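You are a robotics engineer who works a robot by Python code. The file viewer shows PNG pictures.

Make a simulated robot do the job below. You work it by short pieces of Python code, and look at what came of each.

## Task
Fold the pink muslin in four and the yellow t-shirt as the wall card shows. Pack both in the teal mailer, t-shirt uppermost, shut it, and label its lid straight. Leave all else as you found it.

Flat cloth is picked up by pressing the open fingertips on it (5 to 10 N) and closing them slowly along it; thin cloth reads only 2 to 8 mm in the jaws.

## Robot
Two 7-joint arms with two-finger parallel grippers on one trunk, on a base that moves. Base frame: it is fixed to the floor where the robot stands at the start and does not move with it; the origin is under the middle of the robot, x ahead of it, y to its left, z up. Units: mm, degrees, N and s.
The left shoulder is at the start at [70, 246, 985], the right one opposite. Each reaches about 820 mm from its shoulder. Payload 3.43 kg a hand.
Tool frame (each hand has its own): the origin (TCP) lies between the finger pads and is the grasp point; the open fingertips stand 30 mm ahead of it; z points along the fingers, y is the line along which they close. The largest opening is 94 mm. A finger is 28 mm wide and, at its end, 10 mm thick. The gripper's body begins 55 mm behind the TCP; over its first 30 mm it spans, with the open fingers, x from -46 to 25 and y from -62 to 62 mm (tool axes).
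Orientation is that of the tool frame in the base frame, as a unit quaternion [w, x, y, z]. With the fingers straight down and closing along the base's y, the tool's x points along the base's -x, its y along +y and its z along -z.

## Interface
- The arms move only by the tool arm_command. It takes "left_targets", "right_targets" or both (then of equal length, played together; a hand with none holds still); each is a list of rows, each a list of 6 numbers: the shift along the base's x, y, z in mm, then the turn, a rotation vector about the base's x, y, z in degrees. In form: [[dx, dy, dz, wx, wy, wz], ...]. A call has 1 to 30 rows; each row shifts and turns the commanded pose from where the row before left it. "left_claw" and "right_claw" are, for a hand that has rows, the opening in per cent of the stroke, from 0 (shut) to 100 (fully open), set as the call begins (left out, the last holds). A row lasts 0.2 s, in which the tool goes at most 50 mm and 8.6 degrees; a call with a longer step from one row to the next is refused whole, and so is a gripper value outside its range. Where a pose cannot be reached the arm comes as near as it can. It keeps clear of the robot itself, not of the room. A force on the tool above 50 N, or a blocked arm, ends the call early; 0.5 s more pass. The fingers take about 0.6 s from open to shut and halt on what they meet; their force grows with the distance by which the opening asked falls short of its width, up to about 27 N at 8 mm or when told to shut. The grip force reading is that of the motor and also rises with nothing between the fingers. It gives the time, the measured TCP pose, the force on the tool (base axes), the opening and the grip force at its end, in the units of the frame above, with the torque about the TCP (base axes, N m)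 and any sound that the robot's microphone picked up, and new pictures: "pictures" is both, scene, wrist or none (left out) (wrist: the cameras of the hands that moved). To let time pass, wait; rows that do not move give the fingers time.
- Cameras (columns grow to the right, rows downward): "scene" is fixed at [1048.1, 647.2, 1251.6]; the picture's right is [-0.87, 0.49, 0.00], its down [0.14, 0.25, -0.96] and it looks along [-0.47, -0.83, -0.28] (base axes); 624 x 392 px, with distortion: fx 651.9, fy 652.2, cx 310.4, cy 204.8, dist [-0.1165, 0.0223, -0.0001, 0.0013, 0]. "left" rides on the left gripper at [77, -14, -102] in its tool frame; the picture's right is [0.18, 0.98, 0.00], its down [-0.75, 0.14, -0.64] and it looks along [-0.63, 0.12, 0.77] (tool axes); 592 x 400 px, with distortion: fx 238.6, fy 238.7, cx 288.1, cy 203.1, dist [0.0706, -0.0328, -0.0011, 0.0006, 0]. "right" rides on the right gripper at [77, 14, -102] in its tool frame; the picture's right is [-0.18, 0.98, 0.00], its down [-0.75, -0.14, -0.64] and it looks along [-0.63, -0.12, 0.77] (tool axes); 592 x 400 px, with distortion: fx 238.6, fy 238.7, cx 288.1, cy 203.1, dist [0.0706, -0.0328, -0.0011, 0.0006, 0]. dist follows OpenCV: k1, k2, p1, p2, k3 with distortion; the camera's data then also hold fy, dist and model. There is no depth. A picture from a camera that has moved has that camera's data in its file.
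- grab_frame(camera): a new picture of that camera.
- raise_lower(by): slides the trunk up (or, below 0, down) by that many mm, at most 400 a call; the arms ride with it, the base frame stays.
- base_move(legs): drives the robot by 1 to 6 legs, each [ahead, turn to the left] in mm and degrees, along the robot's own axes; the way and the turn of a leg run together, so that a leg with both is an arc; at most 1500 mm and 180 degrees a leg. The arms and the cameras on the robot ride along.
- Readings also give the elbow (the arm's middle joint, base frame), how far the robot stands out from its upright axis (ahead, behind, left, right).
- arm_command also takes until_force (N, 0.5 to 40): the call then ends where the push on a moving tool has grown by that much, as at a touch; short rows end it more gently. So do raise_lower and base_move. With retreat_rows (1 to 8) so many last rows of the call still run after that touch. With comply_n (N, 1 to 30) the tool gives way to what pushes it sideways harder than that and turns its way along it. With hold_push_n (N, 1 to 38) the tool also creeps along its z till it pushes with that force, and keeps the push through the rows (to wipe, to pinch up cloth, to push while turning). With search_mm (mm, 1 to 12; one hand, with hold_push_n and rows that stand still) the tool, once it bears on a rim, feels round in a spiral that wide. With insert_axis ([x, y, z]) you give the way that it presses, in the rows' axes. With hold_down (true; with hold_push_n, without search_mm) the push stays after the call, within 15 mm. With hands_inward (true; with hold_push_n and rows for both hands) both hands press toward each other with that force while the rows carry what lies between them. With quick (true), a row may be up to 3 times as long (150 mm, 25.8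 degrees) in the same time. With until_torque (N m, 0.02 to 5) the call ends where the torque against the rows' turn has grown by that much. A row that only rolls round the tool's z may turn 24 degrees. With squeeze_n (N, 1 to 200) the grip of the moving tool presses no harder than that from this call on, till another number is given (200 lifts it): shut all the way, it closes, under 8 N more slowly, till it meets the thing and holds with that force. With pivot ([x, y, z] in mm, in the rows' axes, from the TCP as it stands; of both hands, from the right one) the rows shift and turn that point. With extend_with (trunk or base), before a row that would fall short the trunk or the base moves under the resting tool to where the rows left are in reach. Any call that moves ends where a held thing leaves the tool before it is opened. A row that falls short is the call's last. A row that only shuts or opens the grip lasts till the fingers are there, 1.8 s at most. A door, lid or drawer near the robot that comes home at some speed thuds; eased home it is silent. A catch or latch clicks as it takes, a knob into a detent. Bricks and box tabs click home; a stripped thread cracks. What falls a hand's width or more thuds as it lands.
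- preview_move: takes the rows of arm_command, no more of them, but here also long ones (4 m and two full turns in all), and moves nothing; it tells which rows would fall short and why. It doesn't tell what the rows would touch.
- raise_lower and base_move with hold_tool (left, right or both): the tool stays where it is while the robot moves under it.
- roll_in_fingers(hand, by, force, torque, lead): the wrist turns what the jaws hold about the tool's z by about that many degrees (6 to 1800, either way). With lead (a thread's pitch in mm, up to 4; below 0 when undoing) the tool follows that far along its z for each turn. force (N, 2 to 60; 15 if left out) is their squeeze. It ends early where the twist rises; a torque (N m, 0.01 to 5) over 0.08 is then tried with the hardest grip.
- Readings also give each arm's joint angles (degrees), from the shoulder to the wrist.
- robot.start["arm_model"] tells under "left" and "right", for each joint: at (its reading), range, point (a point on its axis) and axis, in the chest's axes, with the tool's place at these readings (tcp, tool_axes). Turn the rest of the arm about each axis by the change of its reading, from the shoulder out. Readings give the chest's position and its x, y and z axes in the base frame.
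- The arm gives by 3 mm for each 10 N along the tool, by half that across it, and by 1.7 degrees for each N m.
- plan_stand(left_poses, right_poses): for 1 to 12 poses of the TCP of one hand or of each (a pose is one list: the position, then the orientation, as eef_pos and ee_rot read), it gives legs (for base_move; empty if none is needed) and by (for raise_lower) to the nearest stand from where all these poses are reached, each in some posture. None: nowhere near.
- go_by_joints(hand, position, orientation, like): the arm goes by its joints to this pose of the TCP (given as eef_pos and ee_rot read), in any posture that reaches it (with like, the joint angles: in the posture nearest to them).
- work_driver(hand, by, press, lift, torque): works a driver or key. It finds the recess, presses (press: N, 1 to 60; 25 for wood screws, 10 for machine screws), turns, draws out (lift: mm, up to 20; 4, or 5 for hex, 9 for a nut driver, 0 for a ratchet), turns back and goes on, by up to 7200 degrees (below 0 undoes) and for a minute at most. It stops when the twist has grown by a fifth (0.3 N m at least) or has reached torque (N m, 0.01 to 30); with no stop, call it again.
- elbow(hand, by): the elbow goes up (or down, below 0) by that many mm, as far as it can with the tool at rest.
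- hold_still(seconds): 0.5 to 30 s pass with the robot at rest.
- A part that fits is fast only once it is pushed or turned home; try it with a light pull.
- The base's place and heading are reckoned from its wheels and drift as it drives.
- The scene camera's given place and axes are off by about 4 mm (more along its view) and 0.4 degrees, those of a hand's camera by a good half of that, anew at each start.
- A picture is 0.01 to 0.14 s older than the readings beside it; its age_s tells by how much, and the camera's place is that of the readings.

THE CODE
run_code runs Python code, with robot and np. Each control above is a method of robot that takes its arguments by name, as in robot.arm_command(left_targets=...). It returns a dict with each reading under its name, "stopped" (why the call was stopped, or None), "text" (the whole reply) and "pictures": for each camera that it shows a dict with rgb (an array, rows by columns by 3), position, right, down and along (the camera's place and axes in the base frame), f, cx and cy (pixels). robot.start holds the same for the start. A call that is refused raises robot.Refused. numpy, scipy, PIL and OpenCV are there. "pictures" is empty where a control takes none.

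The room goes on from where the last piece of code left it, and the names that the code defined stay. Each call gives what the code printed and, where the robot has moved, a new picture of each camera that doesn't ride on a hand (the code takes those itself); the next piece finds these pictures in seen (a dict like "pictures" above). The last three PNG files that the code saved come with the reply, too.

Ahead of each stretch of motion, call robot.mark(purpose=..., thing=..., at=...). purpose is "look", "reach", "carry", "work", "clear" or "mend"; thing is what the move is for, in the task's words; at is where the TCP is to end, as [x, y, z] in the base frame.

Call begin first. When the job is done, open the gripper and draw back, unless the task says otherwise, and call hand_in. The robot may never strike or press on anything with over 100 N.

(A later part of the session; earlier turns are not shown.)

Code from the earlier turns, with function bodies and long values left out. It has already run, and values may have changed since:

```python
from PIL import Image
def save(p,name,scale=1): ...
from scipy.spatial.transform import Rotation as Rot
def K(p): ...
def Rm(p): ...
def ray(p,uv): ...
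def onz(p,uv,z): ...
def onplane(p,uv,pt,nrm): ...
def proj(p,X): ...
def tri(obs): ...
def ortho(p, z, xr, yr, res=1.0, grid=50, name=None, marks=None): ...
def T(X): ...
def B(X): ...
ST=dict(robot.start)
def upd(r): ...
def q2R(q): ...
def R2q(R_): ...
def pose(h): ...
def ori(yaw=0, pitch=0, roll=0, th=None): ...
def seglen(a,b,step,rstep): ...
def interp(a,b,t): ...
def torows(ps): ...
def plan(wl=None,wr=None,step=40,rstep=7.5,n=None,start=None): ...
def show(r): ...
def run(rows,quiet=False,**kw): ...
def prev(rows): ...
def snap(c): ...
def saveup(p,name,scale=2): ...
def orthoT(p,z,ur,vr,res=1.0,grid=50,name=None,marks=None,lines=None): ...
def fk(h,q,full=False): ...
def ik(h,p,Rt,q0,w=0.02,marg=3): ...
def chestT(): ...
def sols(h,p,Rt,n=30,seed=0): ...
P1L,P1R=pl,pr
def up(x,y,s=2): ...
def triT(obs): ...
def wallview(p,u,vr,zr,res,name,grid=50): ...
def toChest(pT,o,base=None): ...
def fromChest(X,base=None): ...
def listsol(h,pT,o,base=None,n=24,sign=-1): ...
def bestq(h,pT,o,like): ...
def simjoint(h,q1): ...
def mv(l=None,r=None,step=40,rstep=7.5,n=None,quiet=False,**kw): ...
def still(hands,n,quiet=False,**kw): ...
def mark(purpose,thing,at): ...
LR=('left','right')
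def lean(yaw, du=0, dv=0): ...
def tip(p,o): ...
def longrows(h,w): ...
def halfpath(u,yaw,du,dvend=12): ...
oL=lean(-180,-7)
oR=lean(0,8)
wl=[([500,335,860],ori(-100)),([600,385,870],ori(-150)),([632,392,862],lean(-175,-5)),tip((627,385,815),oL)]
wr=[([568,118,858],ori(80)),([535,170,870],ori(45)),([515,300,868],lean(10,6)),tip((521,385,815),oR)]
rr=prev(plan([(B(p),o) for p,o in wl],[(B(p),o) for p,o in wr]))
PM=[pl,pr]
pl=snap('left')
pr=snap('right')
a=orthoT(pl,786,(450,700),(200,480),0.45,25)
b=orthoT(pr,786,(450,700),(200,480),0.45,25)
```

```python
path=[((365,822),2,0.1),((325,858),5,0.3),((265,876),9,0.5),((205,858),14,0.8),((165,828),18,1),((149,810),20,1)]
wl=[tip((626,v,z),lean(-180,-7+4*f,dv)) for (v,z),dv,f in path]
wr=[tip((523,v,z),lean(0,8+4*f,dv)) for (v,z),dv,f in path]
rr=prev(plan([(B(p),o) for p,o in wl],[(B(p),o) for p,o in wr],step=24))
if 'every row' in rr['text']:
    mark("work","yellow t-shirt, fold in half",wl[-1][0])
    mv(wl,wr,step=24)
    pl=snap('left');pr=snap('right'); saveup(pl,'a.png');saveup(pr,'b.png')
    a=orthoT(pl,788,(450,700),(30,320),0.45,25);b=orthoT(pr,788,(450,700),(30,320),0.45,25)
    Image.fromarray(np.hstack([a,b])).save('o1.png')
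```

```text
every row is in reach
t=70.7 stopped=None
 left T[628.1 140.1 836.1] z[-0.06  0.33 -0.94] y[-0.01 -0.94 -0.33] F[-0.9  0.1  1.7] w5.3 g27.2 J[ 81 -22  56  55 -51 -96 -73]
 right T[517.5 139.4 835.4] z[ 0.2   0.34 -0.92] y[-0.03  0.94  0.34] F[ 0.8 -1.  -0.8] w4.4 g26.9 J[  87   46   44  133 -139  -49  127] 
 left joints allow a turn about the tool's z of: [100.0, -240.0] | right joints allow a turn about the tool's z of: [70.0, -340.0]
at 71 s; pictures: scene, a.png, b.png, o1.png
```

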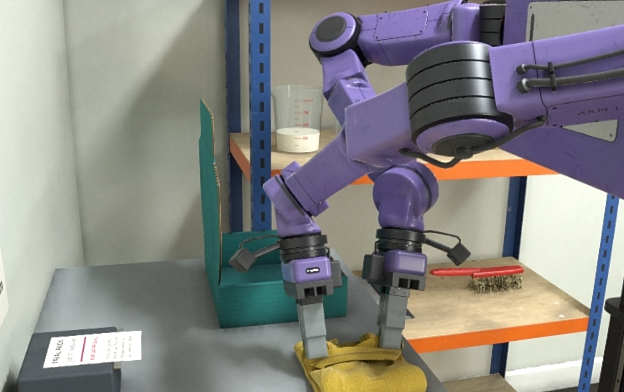

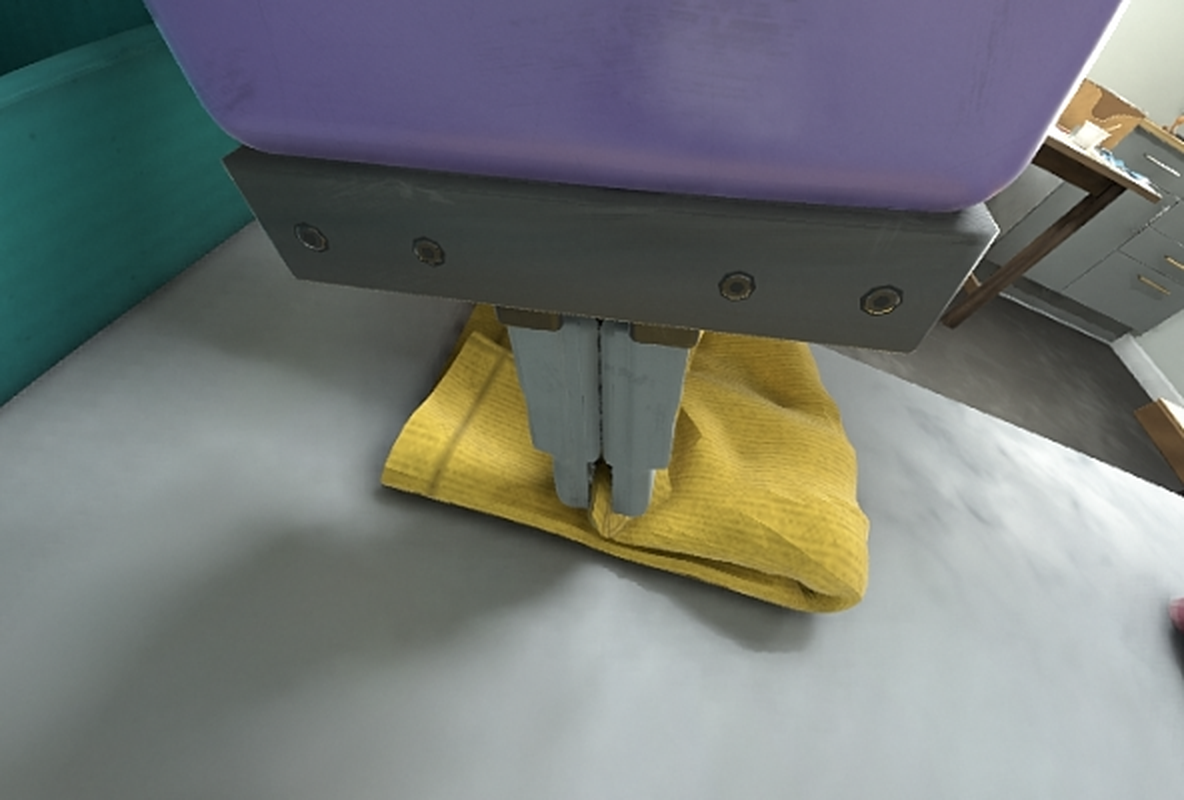

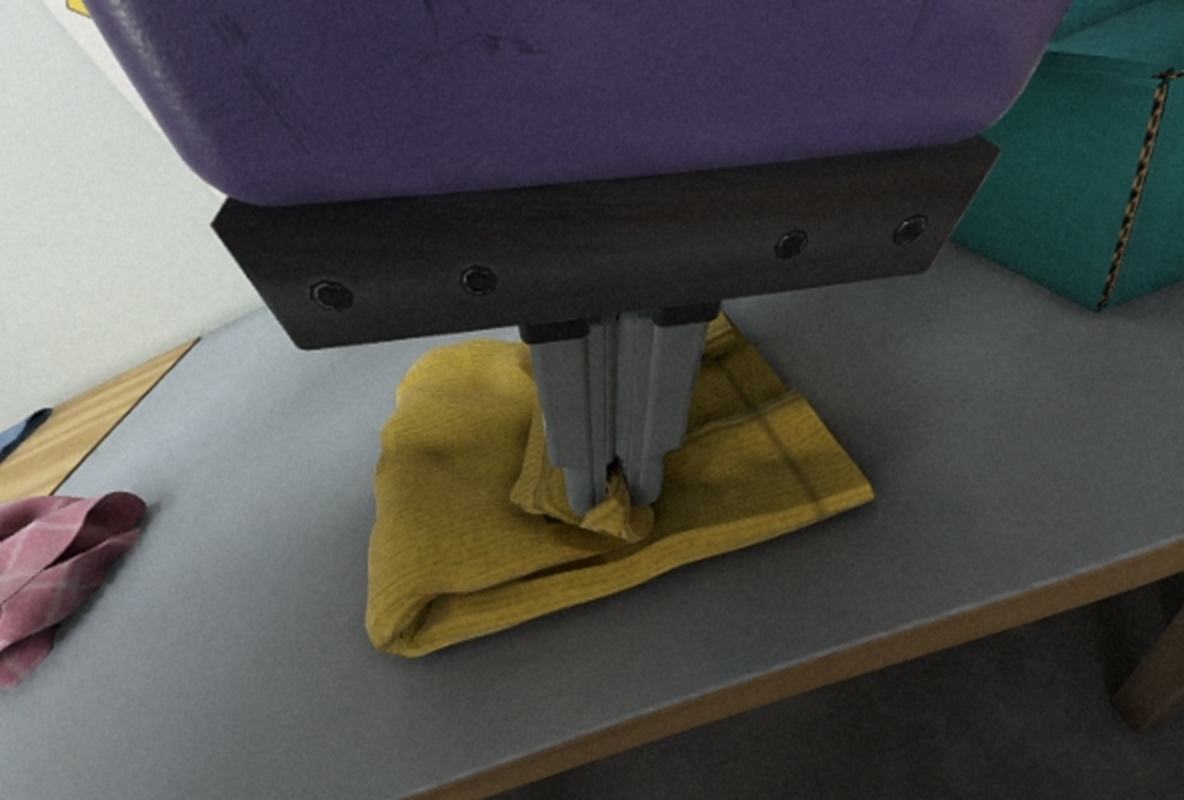

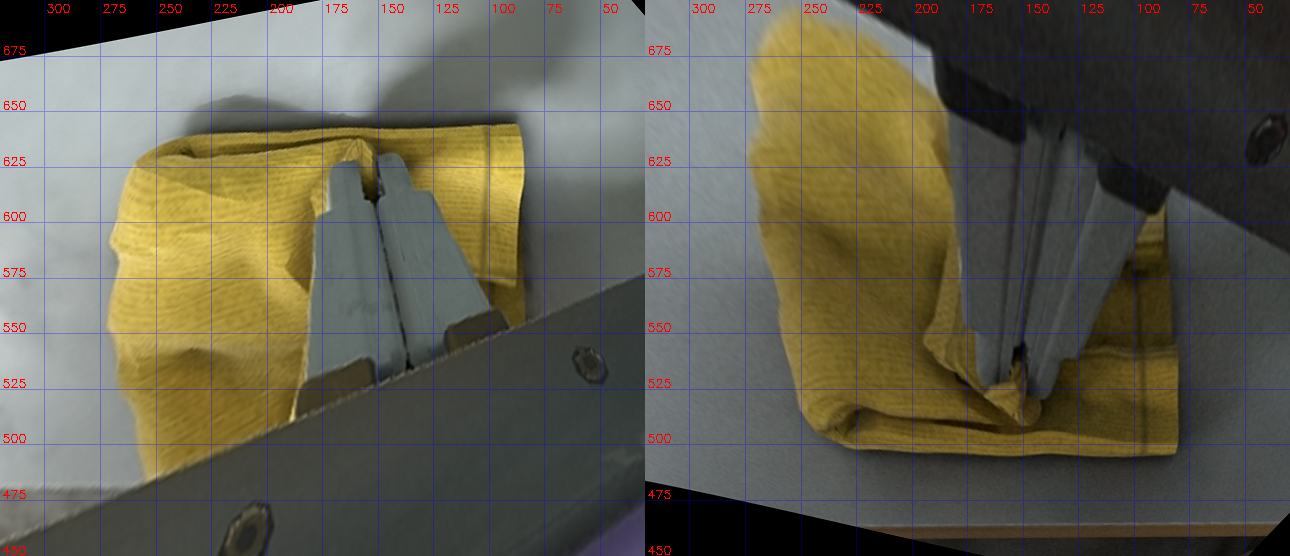

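```python
mark("clear","yellow t-shirt",[626,70,835])
mv([tip((626,139,808),lean(-180,-3,10))],[tip((523,139,808),lean(0,11,10))],n=3,left_claw=24,right_claw=24,quiet=True,squeeze_n=200)
mark("work","yellow t-shirt, stroke the collar flat",[626,70,835])
wl=[tip((622,124,804),lean(-180,-3,0)),tip((621,100,803),lean(-180,-3,-4))]; wr=[tip((526,124,804),lean(0,11,0)),tip((527,100,804),lean(0,11,-4))]
mv(wl,wr,step=12)
pl=snap('left');pr=snap('right'); saveup(pl,'a.png');saveup(pr,'b.png')
```

```text
t=73.4 stopped=None
 left T[623.1 102.4 833. ] z[-0.06 -0.06 -1.  ] y[-0.   -1.    0.06] F[-0.4 -0.   1.1] w22.3 g0.0 J[ 80 -10  63  69 -67 -70 -81]
 right T[521.5 102.5 832.8] z[ 0.19 -0.07 -0.98] y[ 0.01  1.   -0.07] F[-0.8 -0.4 -0.7] w22.4 g0.1 J[  92   32   42  130 -113  -73  134] 
 left joints allow a turn about the tool's z of: [90.0, -260.0] | right joints allow a turn about the tool's z of: [40.0, -240.0]
at 73 s; pictures: scene, a.png, b.png
```

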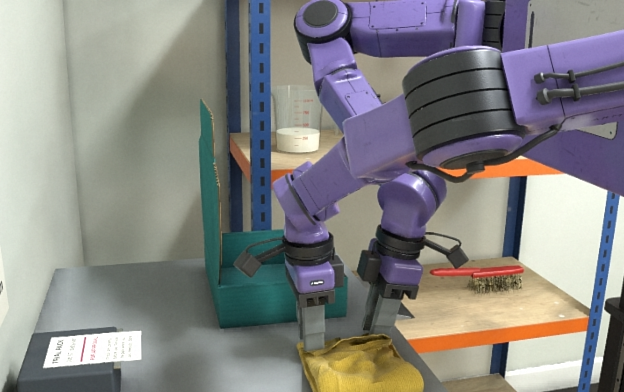

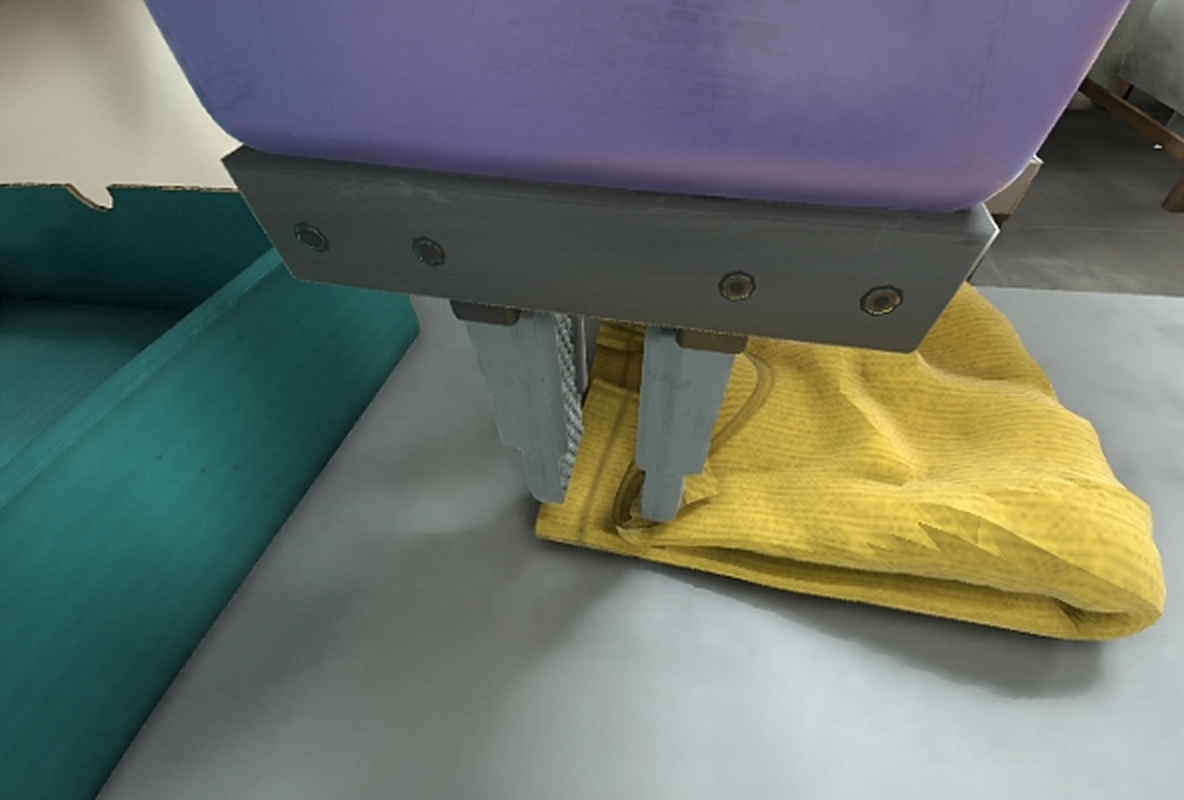

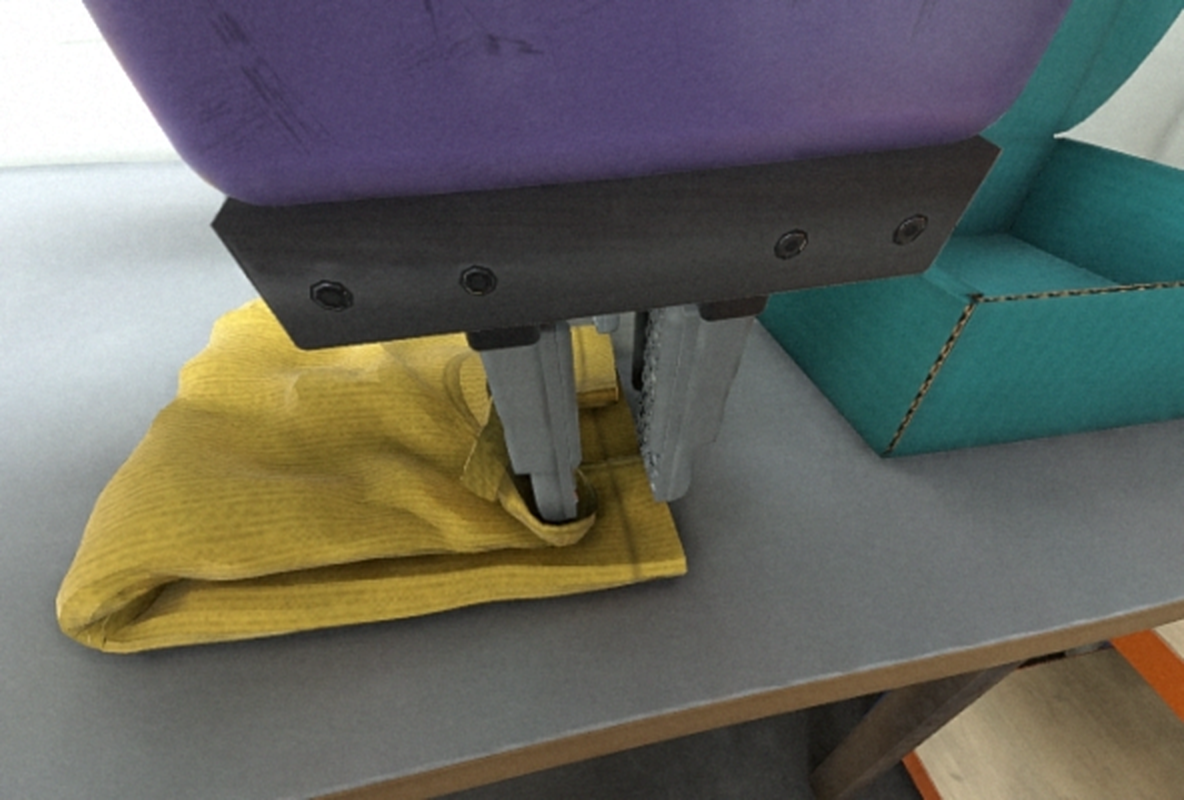

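```python
wl=[tip((620,80,801),lean(-180,-3,-6)),tip((620,58,801),lean(-180,-2,-8))]; wr=[tip((528,80,802),lean(0,11,-6)),tip((528,58,802),lean(0,12,-8))]
mv(wl,wr,step=11)
pl=snap('left');pr=snap('right'); saveup(pl,'a.png');saveup(pr,'b.png')
a=orthoT(pl,798,(450,700),(30,320),0.45,25);b=orthoT(pr,798,(450,700),(30,320),0.45,25)
Image.fromarray(np.hstack([a,b])).save('o1.png')
```

```text
t=75.9 stopped=None
 left T[620.   61.9 830. ] z[-0.03 -0.14 -0.99] y[ 0.   -0.99  0.14] F[-1.3  1.   0.4] w22.3 g0.0 J[ 77 -15  64  64 -70 -66 -82]
 right T[521.7  62.3 831. ] z[ 0.21 -0.14 -0.97] y[ 0.01  0.99 -0.14] F[-1.  -0.3 -0.9] w22.4 g0.1 J[  95   35   37  132 -115  -76  134] 
 left joints allow a turn about the tool's z of: [90.0, -260.0] | right joints allow a turn about the tool's z of: [50.0, -230.0]
at 76 s; pictures: scene, a.png, b.png, o1.png
```

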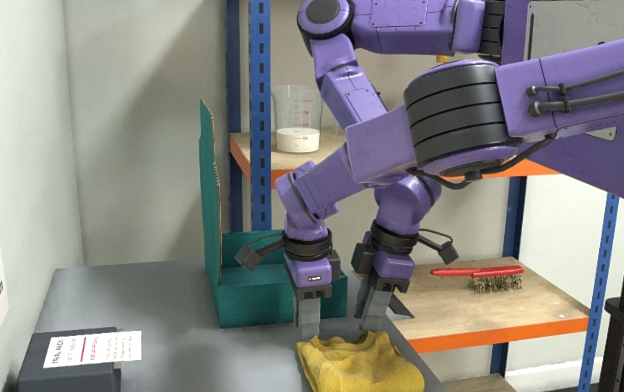

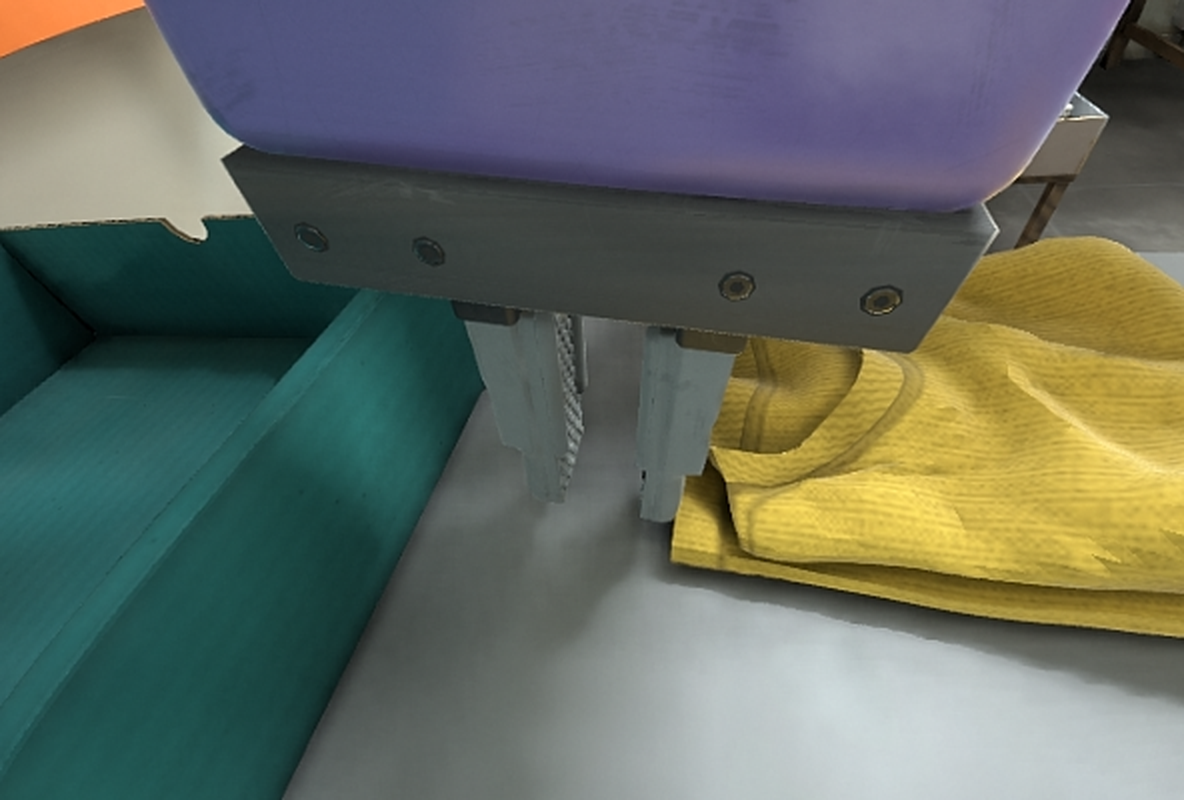

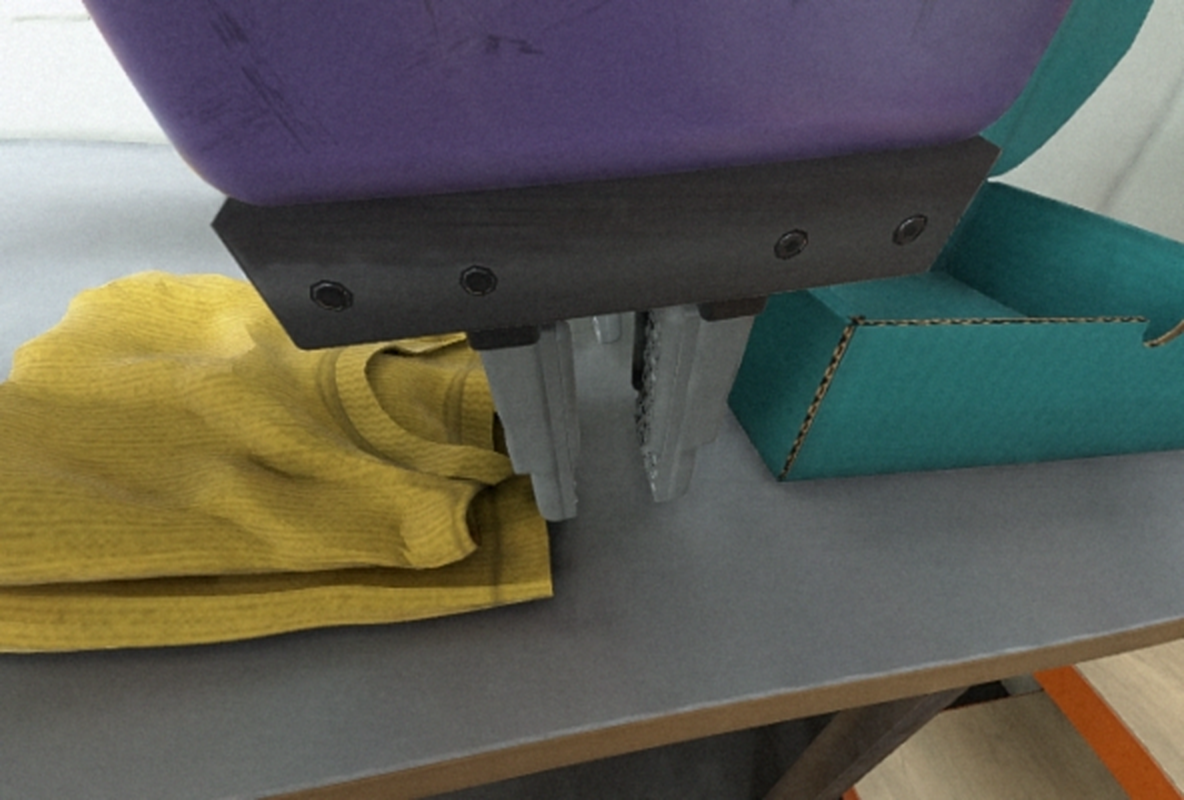

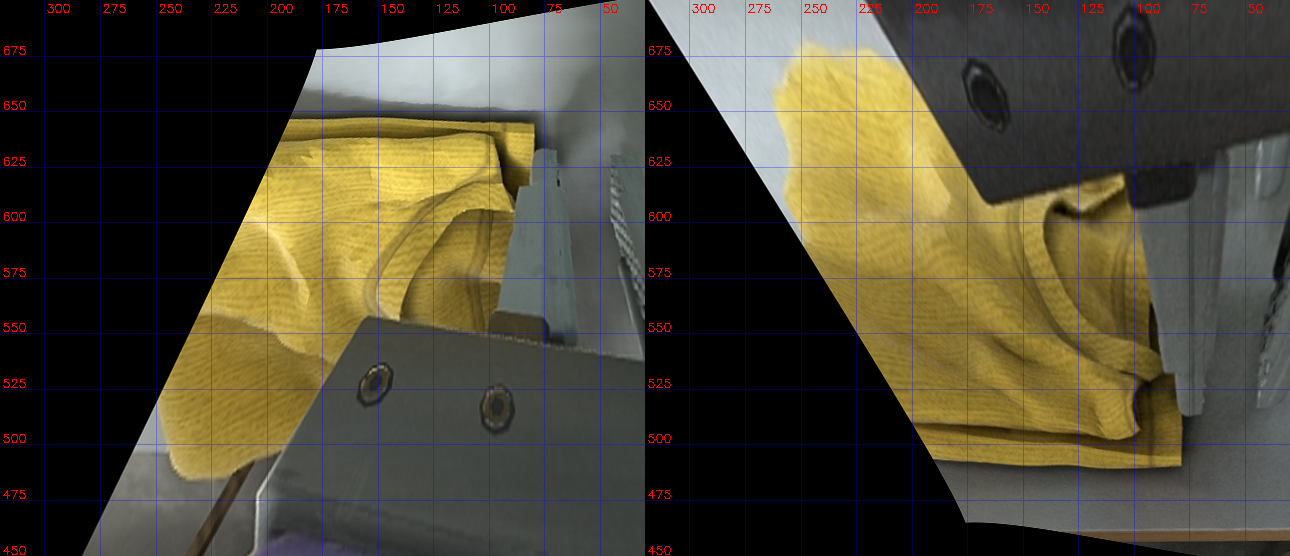

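```python
print('corner',triT([(PM[0],up(831,405)),(PM[1],up(390,386))]))
print('wood corner',triT([(PM[0],up(1021,241)),(P1R,up(34,497))]),triT([(PM[0],up(1021,241)),(P1L,up(474,443))]))
def before_turn(pT,o,deg):
    c=T(ST['chest position']); Rz=Rot.from_euler('z',-deg,degrees=True)
    d=np.array(pT,float)-c; d2=Rz.apply(d); return c+d2, Rz*o
tl=before_turn([600,535,960],ori(0),25); tr=before_turn([570,300,950],lean(80,0,12),25)
print(tl[0],tr[0])
wl=[([622,85,885],lean(-175,-2,-5)),([660,260,940],ori(-110)),tl]
wr=[([520,70,885],lean(0,10,-5)),([520,70,930],lean(20,5,0)),tr]
rr=prev(plan([(B(p),o) for p,o in wl],[(B(p),o) for p,o in wr]))
if 'every row' in rr['text']:
    mark("reach","pink muslin",[600,535,960])
    mv(wl,wr,step=45,rstep=8.4,left_claw=100,right_claw=100,quiet=True)
    r=upd(robot.base_move(legs=[[0,25]])); show(r); print(T(r['chest position']),r['robot x, y, heading'])
    pl=snap('left');pr=snap('right'); saveup(pl,'a.png');saveup(pr,'b.png')
    a=orthoT(pl,800,(500,740),(420,660),0.35,25);b=orthoT(pr,800,(500,740),(420,660),0.35,25)
    Image.fromarray(np.hstack([a,b])).save('o1.png')
```

```text
corner (array([579.7, 459.4, 814. ]), [0.6, 0.6])
wood corner (array([337.1, 633.9, 780.2]), [0.0, 0.0]) (array([346.7, 627. , 783.6]), [1.0, 1.0])
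[689.10702383 346.53581014 960.        ] [562.60249871 146.23202804 950.        ]
every row is in reach
t=82.6 stopped=None
 left T[595.2 542.3 959.9] z[-0. -0. -1.] y[-0.02  1.   -0.  ] F[-0.3 -0.5  0.9] w93.7 g0.1 J[123  17  36 104 -45 -54  50]
 right T[569.6 306.4 950.5] z[-0.    0.21 -0.98] y[-0.99  0.15  0.04] F[ 0.2  0.1 -0.7] w93.8 g0.1 J[110  41  51 134 -87 -59  53] 
[ 219.4  240.9 1235.1] [279.5, 171.9, 9.3]
at 83 s; pictures: scene, a.png, b.png, o1.png
```

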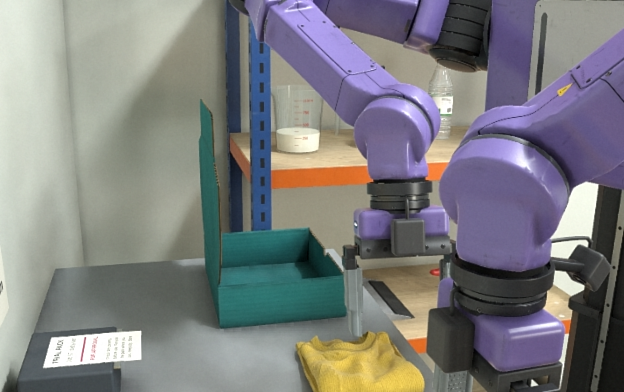

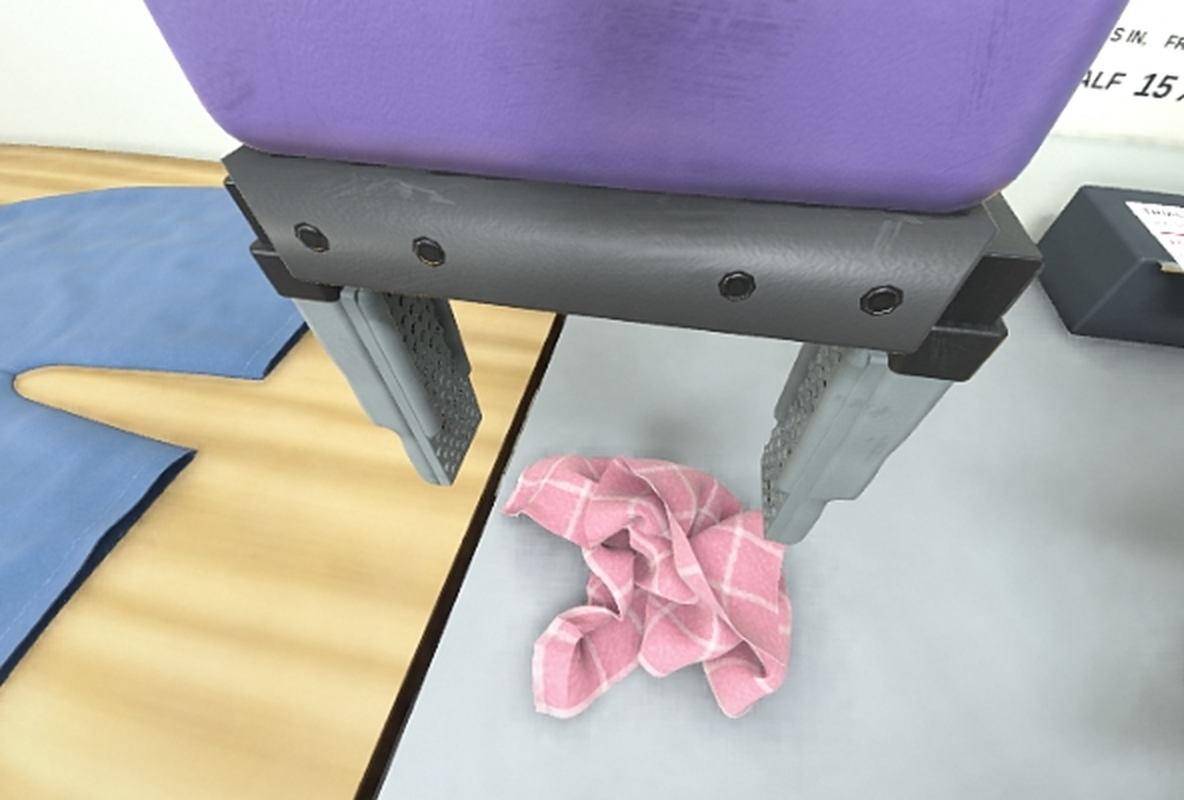

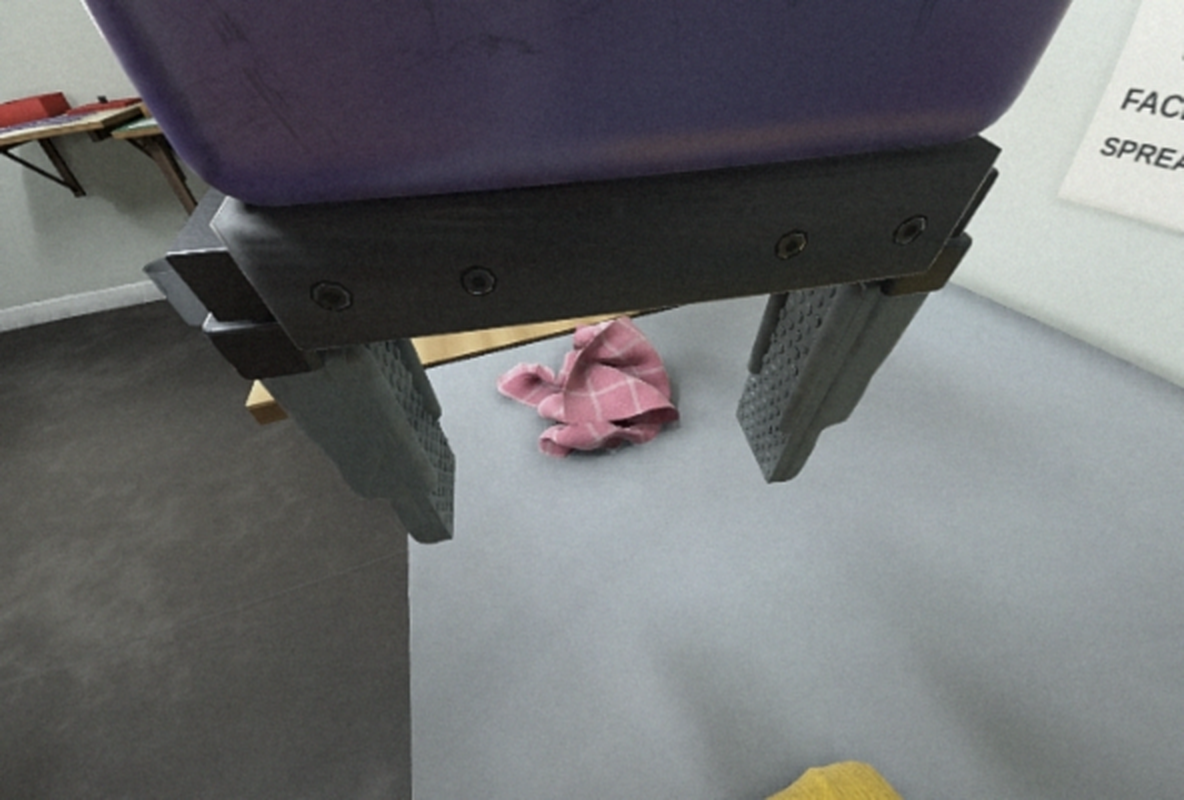

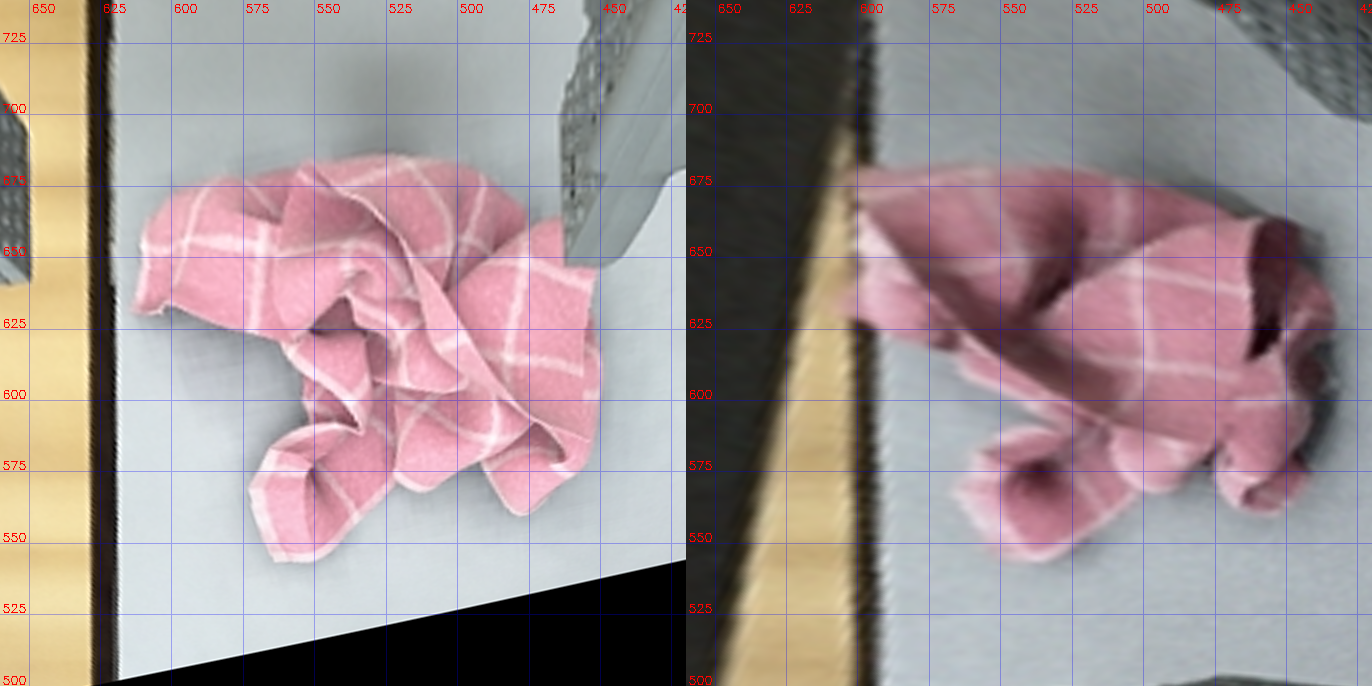

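```python
def crop(p,box,name,s=3):
    im=Image.fromarray(np.asarray(p['rgb']).astype(np.uint8)).rotate(180)
    x0,y0,x1,y1=[b/2 for b in box]
    im=im.resize((int((x1-x0)*2*s),int((y1-y0)*2*s)),Image.BICUBIC,box=(x0,y0,x1,y1))
    if name: im.save(name)
    return im
PH=[pl,pr]
crop(pl,(480,430,820,740),'a.png',3.2); crop(PM[1],(30,240,460,590),'b.png',2.6); crop(PM[0],(770,380,1184,800),'c.png',2.2)
print(triT([(pl,up(538,713)),(PM[1],up(60,558))]),triT([(pl,up(536,645)),(PM[1],up(66,492))]),triT([(pl,up(502,514)),(PM[1],up(62,405))]),triT([(pl,up(502,514)),(PM[1],up(72,376))]))
```

```text
(array([543.2, 564.4, 790.3]), [0.7, 0.7]) (array([568.8, 573.4, 795.1]), [0.8, 0.8]) (array([634.8, 617.5, 786.4]), [1.0, 1.0]) (array([633.8, 609.8, 798.8]), [4.4, 4.4])
at 83 s; pictures: a.png, b.png, c.png
```

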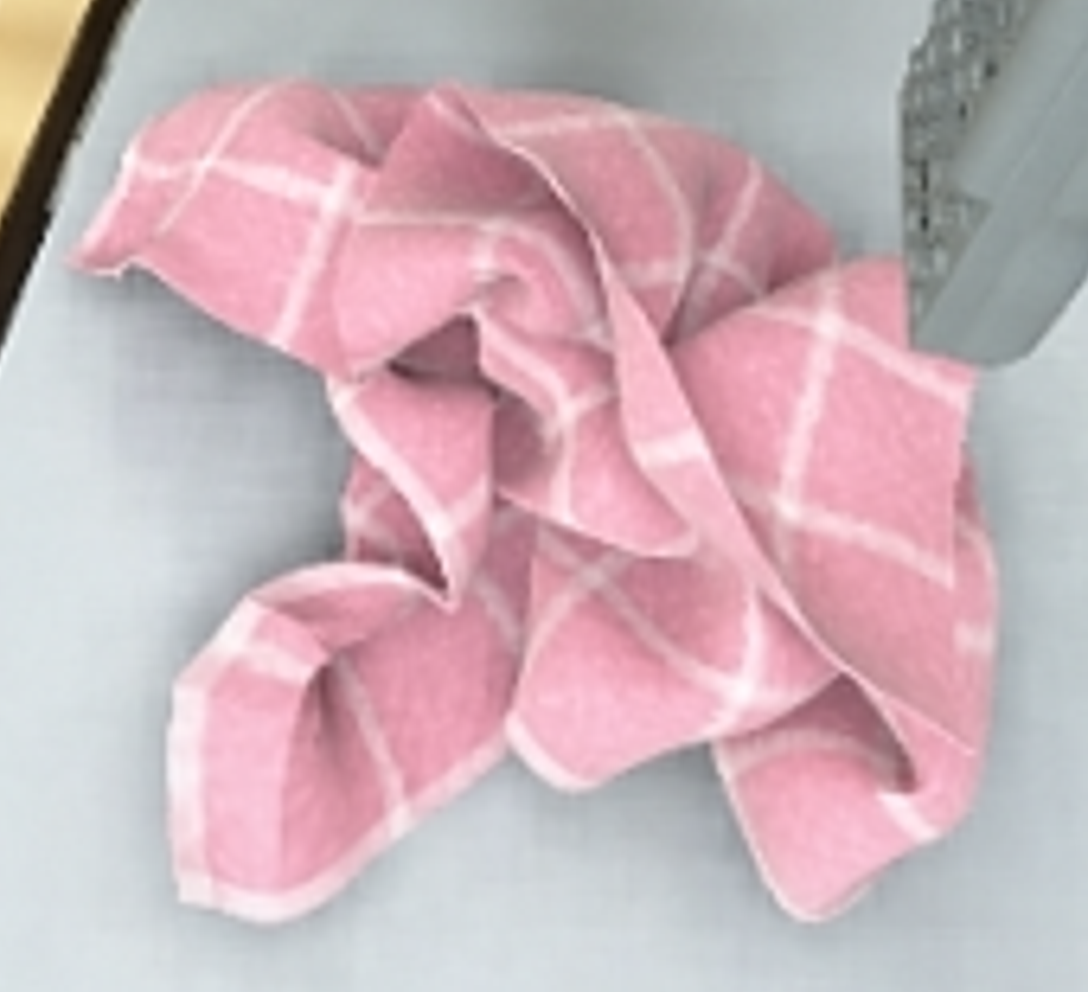

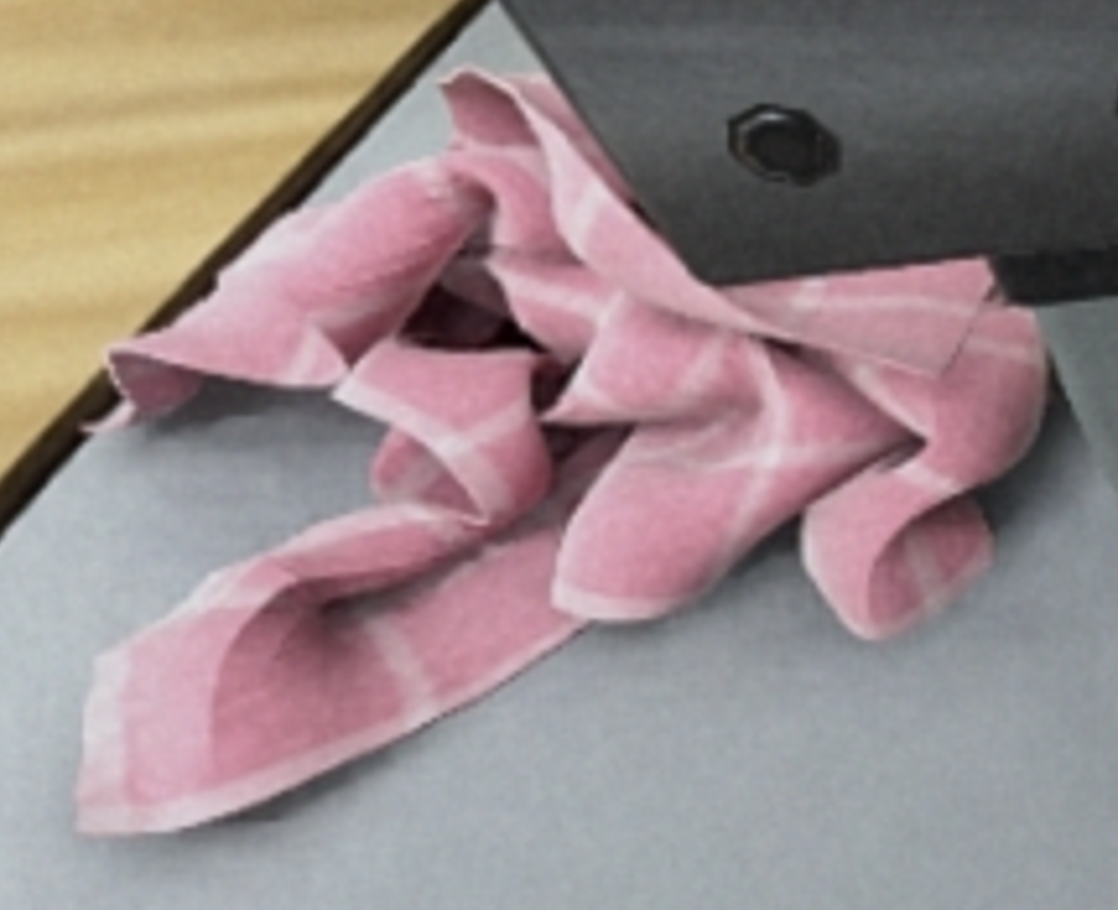

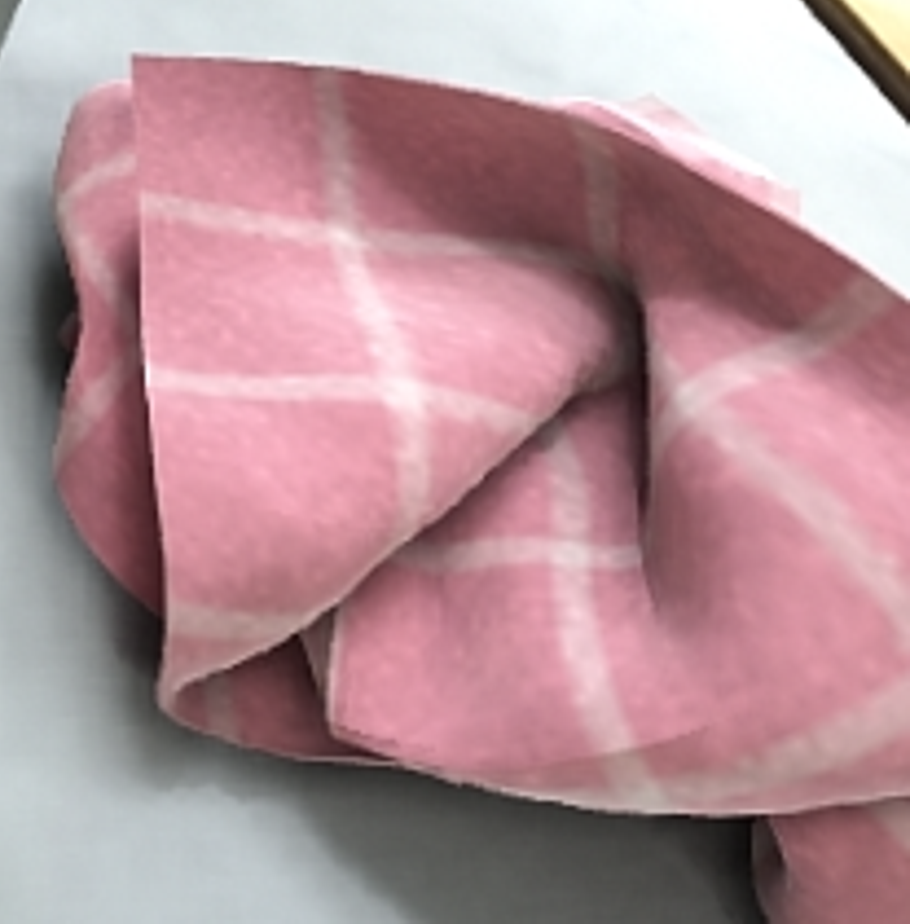

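```python
mark("reach","pink muslin, left corner",[643,600,812])
mv([([640,604,870],ori(22))],[([545,400,895],lean(70,0,8))],left_claw=40,right_claw=34)
pl=snap('left');pr=snap('right'); saveup(pl,'a.png');saveup(pr,'b.png')
orthoT(pl,790,(560,720),(520,680),0.2,10,'o1.png');
```

```text
t=83.8 stopped=None
 left T[640.  603.5 869.6] z[ 0.  0. -1.] y[-0.37  0.93  0.  ] F[-0.9  0.6  1.8] w37.6 g0.1 J[108  13  31  83 -42 -49  54]
 right T[545.  400.2 894.9] z[-0.    0.14 -0.99] y[-0.94  0.34  0.05] F[ 0.   0.  -0.1] w32.5 g0.1 J[100  16  56 114 -84 -59  71] 
 left joints allow a turn about the tool's z of: [240.0, -170.0] | right joints allow a turn about the tool's z of: [100.0, -240.0]
at 84 s; pictures: scene, a.png, b.png, o1.png
```

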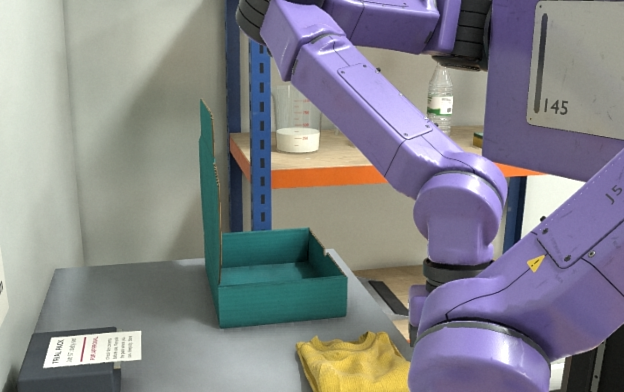

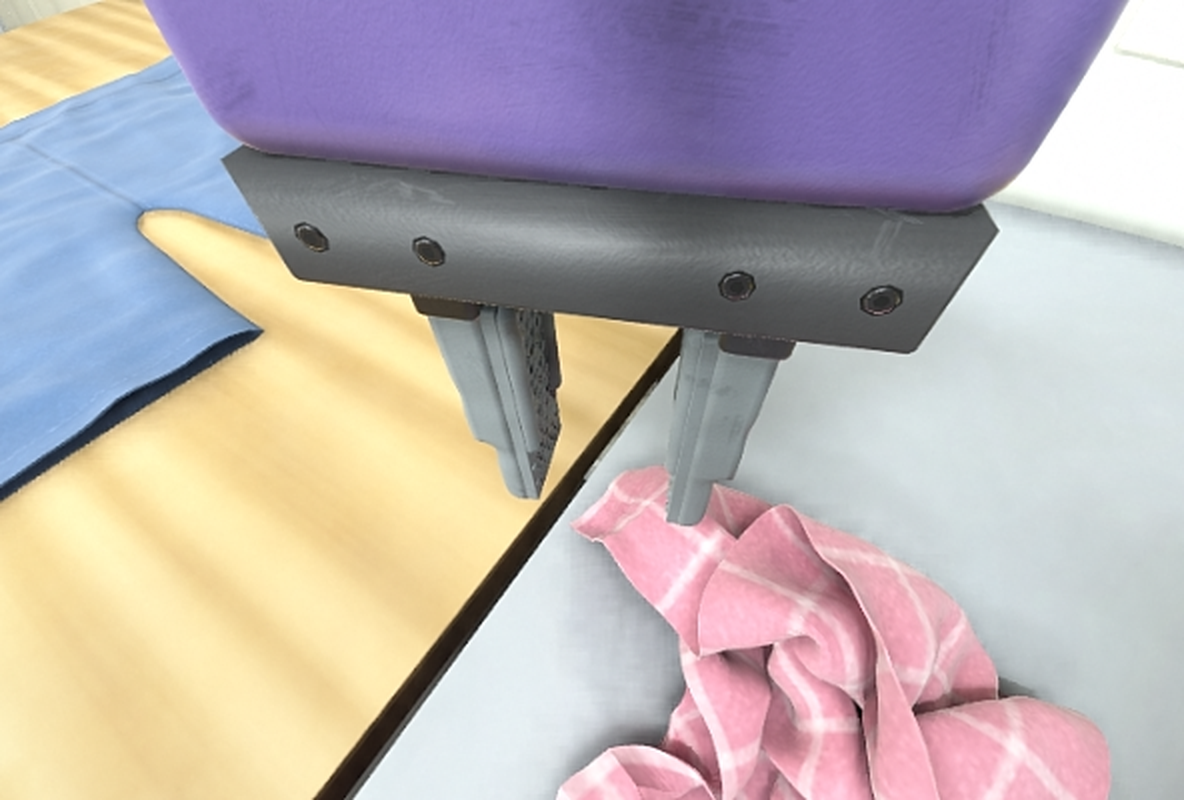

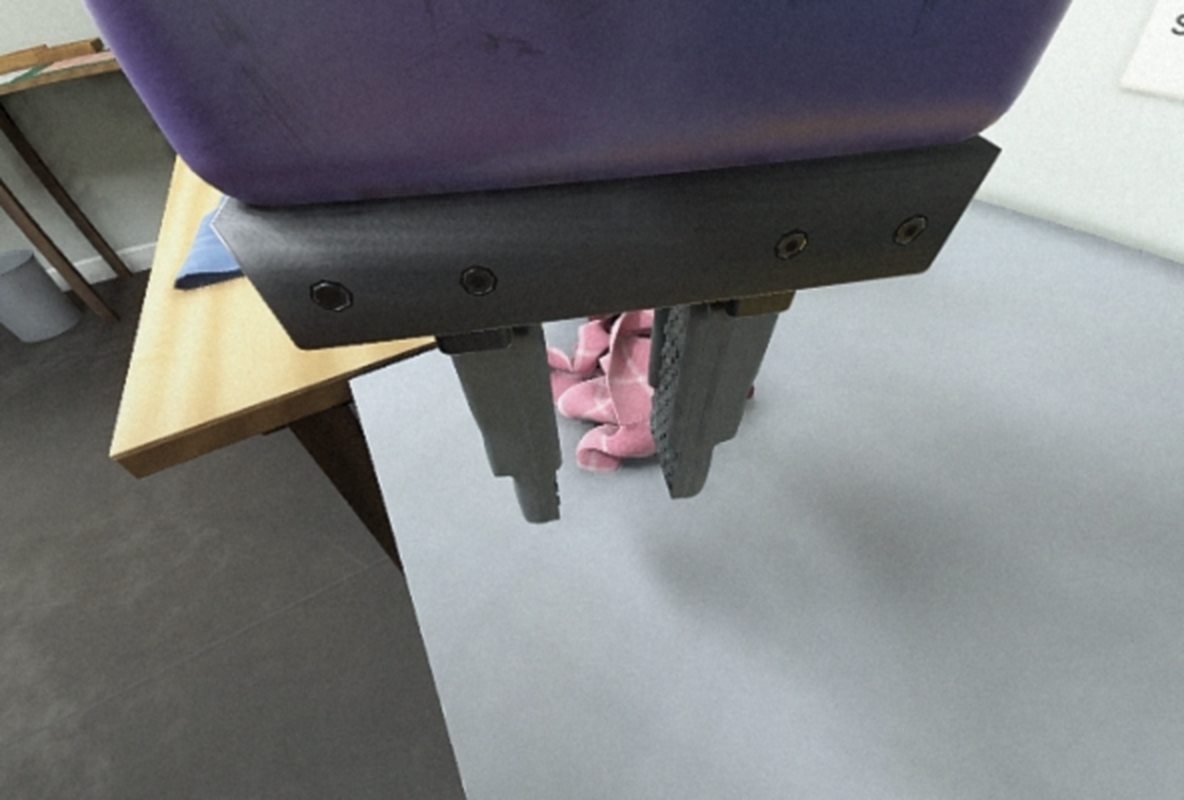

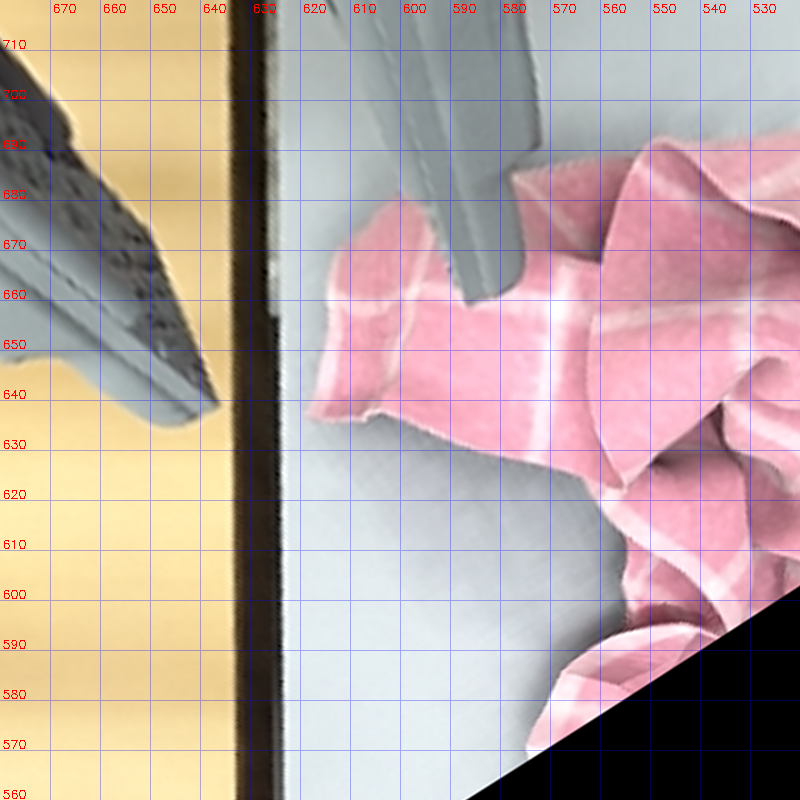

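```python
mv([([643,608,835],ori(32)),([643,608,814],ori(32))],left_claw=28,step=16,quiet=True)
still(['left'],4,hold_push_n=6)
still(['left'],5,hold_push_n=6,left_claw=0,squeeze_n=27)
pl=snap('left'); saveup(pl,'a.png')
```

```text
t=86.6 stopped=None
 left T[643. 608. 812.] z[ 0.  0. -1.] y[-0.54  0.84  0.  ] F[ 0.1 -0.9  3.4] w26.5 g0.2 J[ 98  10  29  74 -42 -45  60]
 right T[545.1 399.5 895. ] z[ 0.    0.14 -0.99] y[-0.94  0.33  0.05] F[ 0.1  0.  -0.2] w32.5 g0.0 J[100  16  56 114 -84 -59  71] 
 left joints allow a turn about the tool's z of: [250.0, -160.0]
t=88.4 stopped=None
 left T[643.4 607.7 811.8] z[ 0. -0. -1.] y[-0.54  0.84 -0.  ] F[-0.6 -0.8  6.4] w1.7 g20.1 J[ 98  10  29  74 -42 -45  60]
 right T[544.8 399.4 895.1] z[ 0.    0.14 -0.99] y[-0.94  0.33  0.05] F[-0.   0.1  0. ] w32.5 g0.0 J[100  16  56 114 -84 -59  71] 
 left joints allow a turn about the tool's z of: [250.0, -160.0]
at 88 s; pictures: scene, a.png
```

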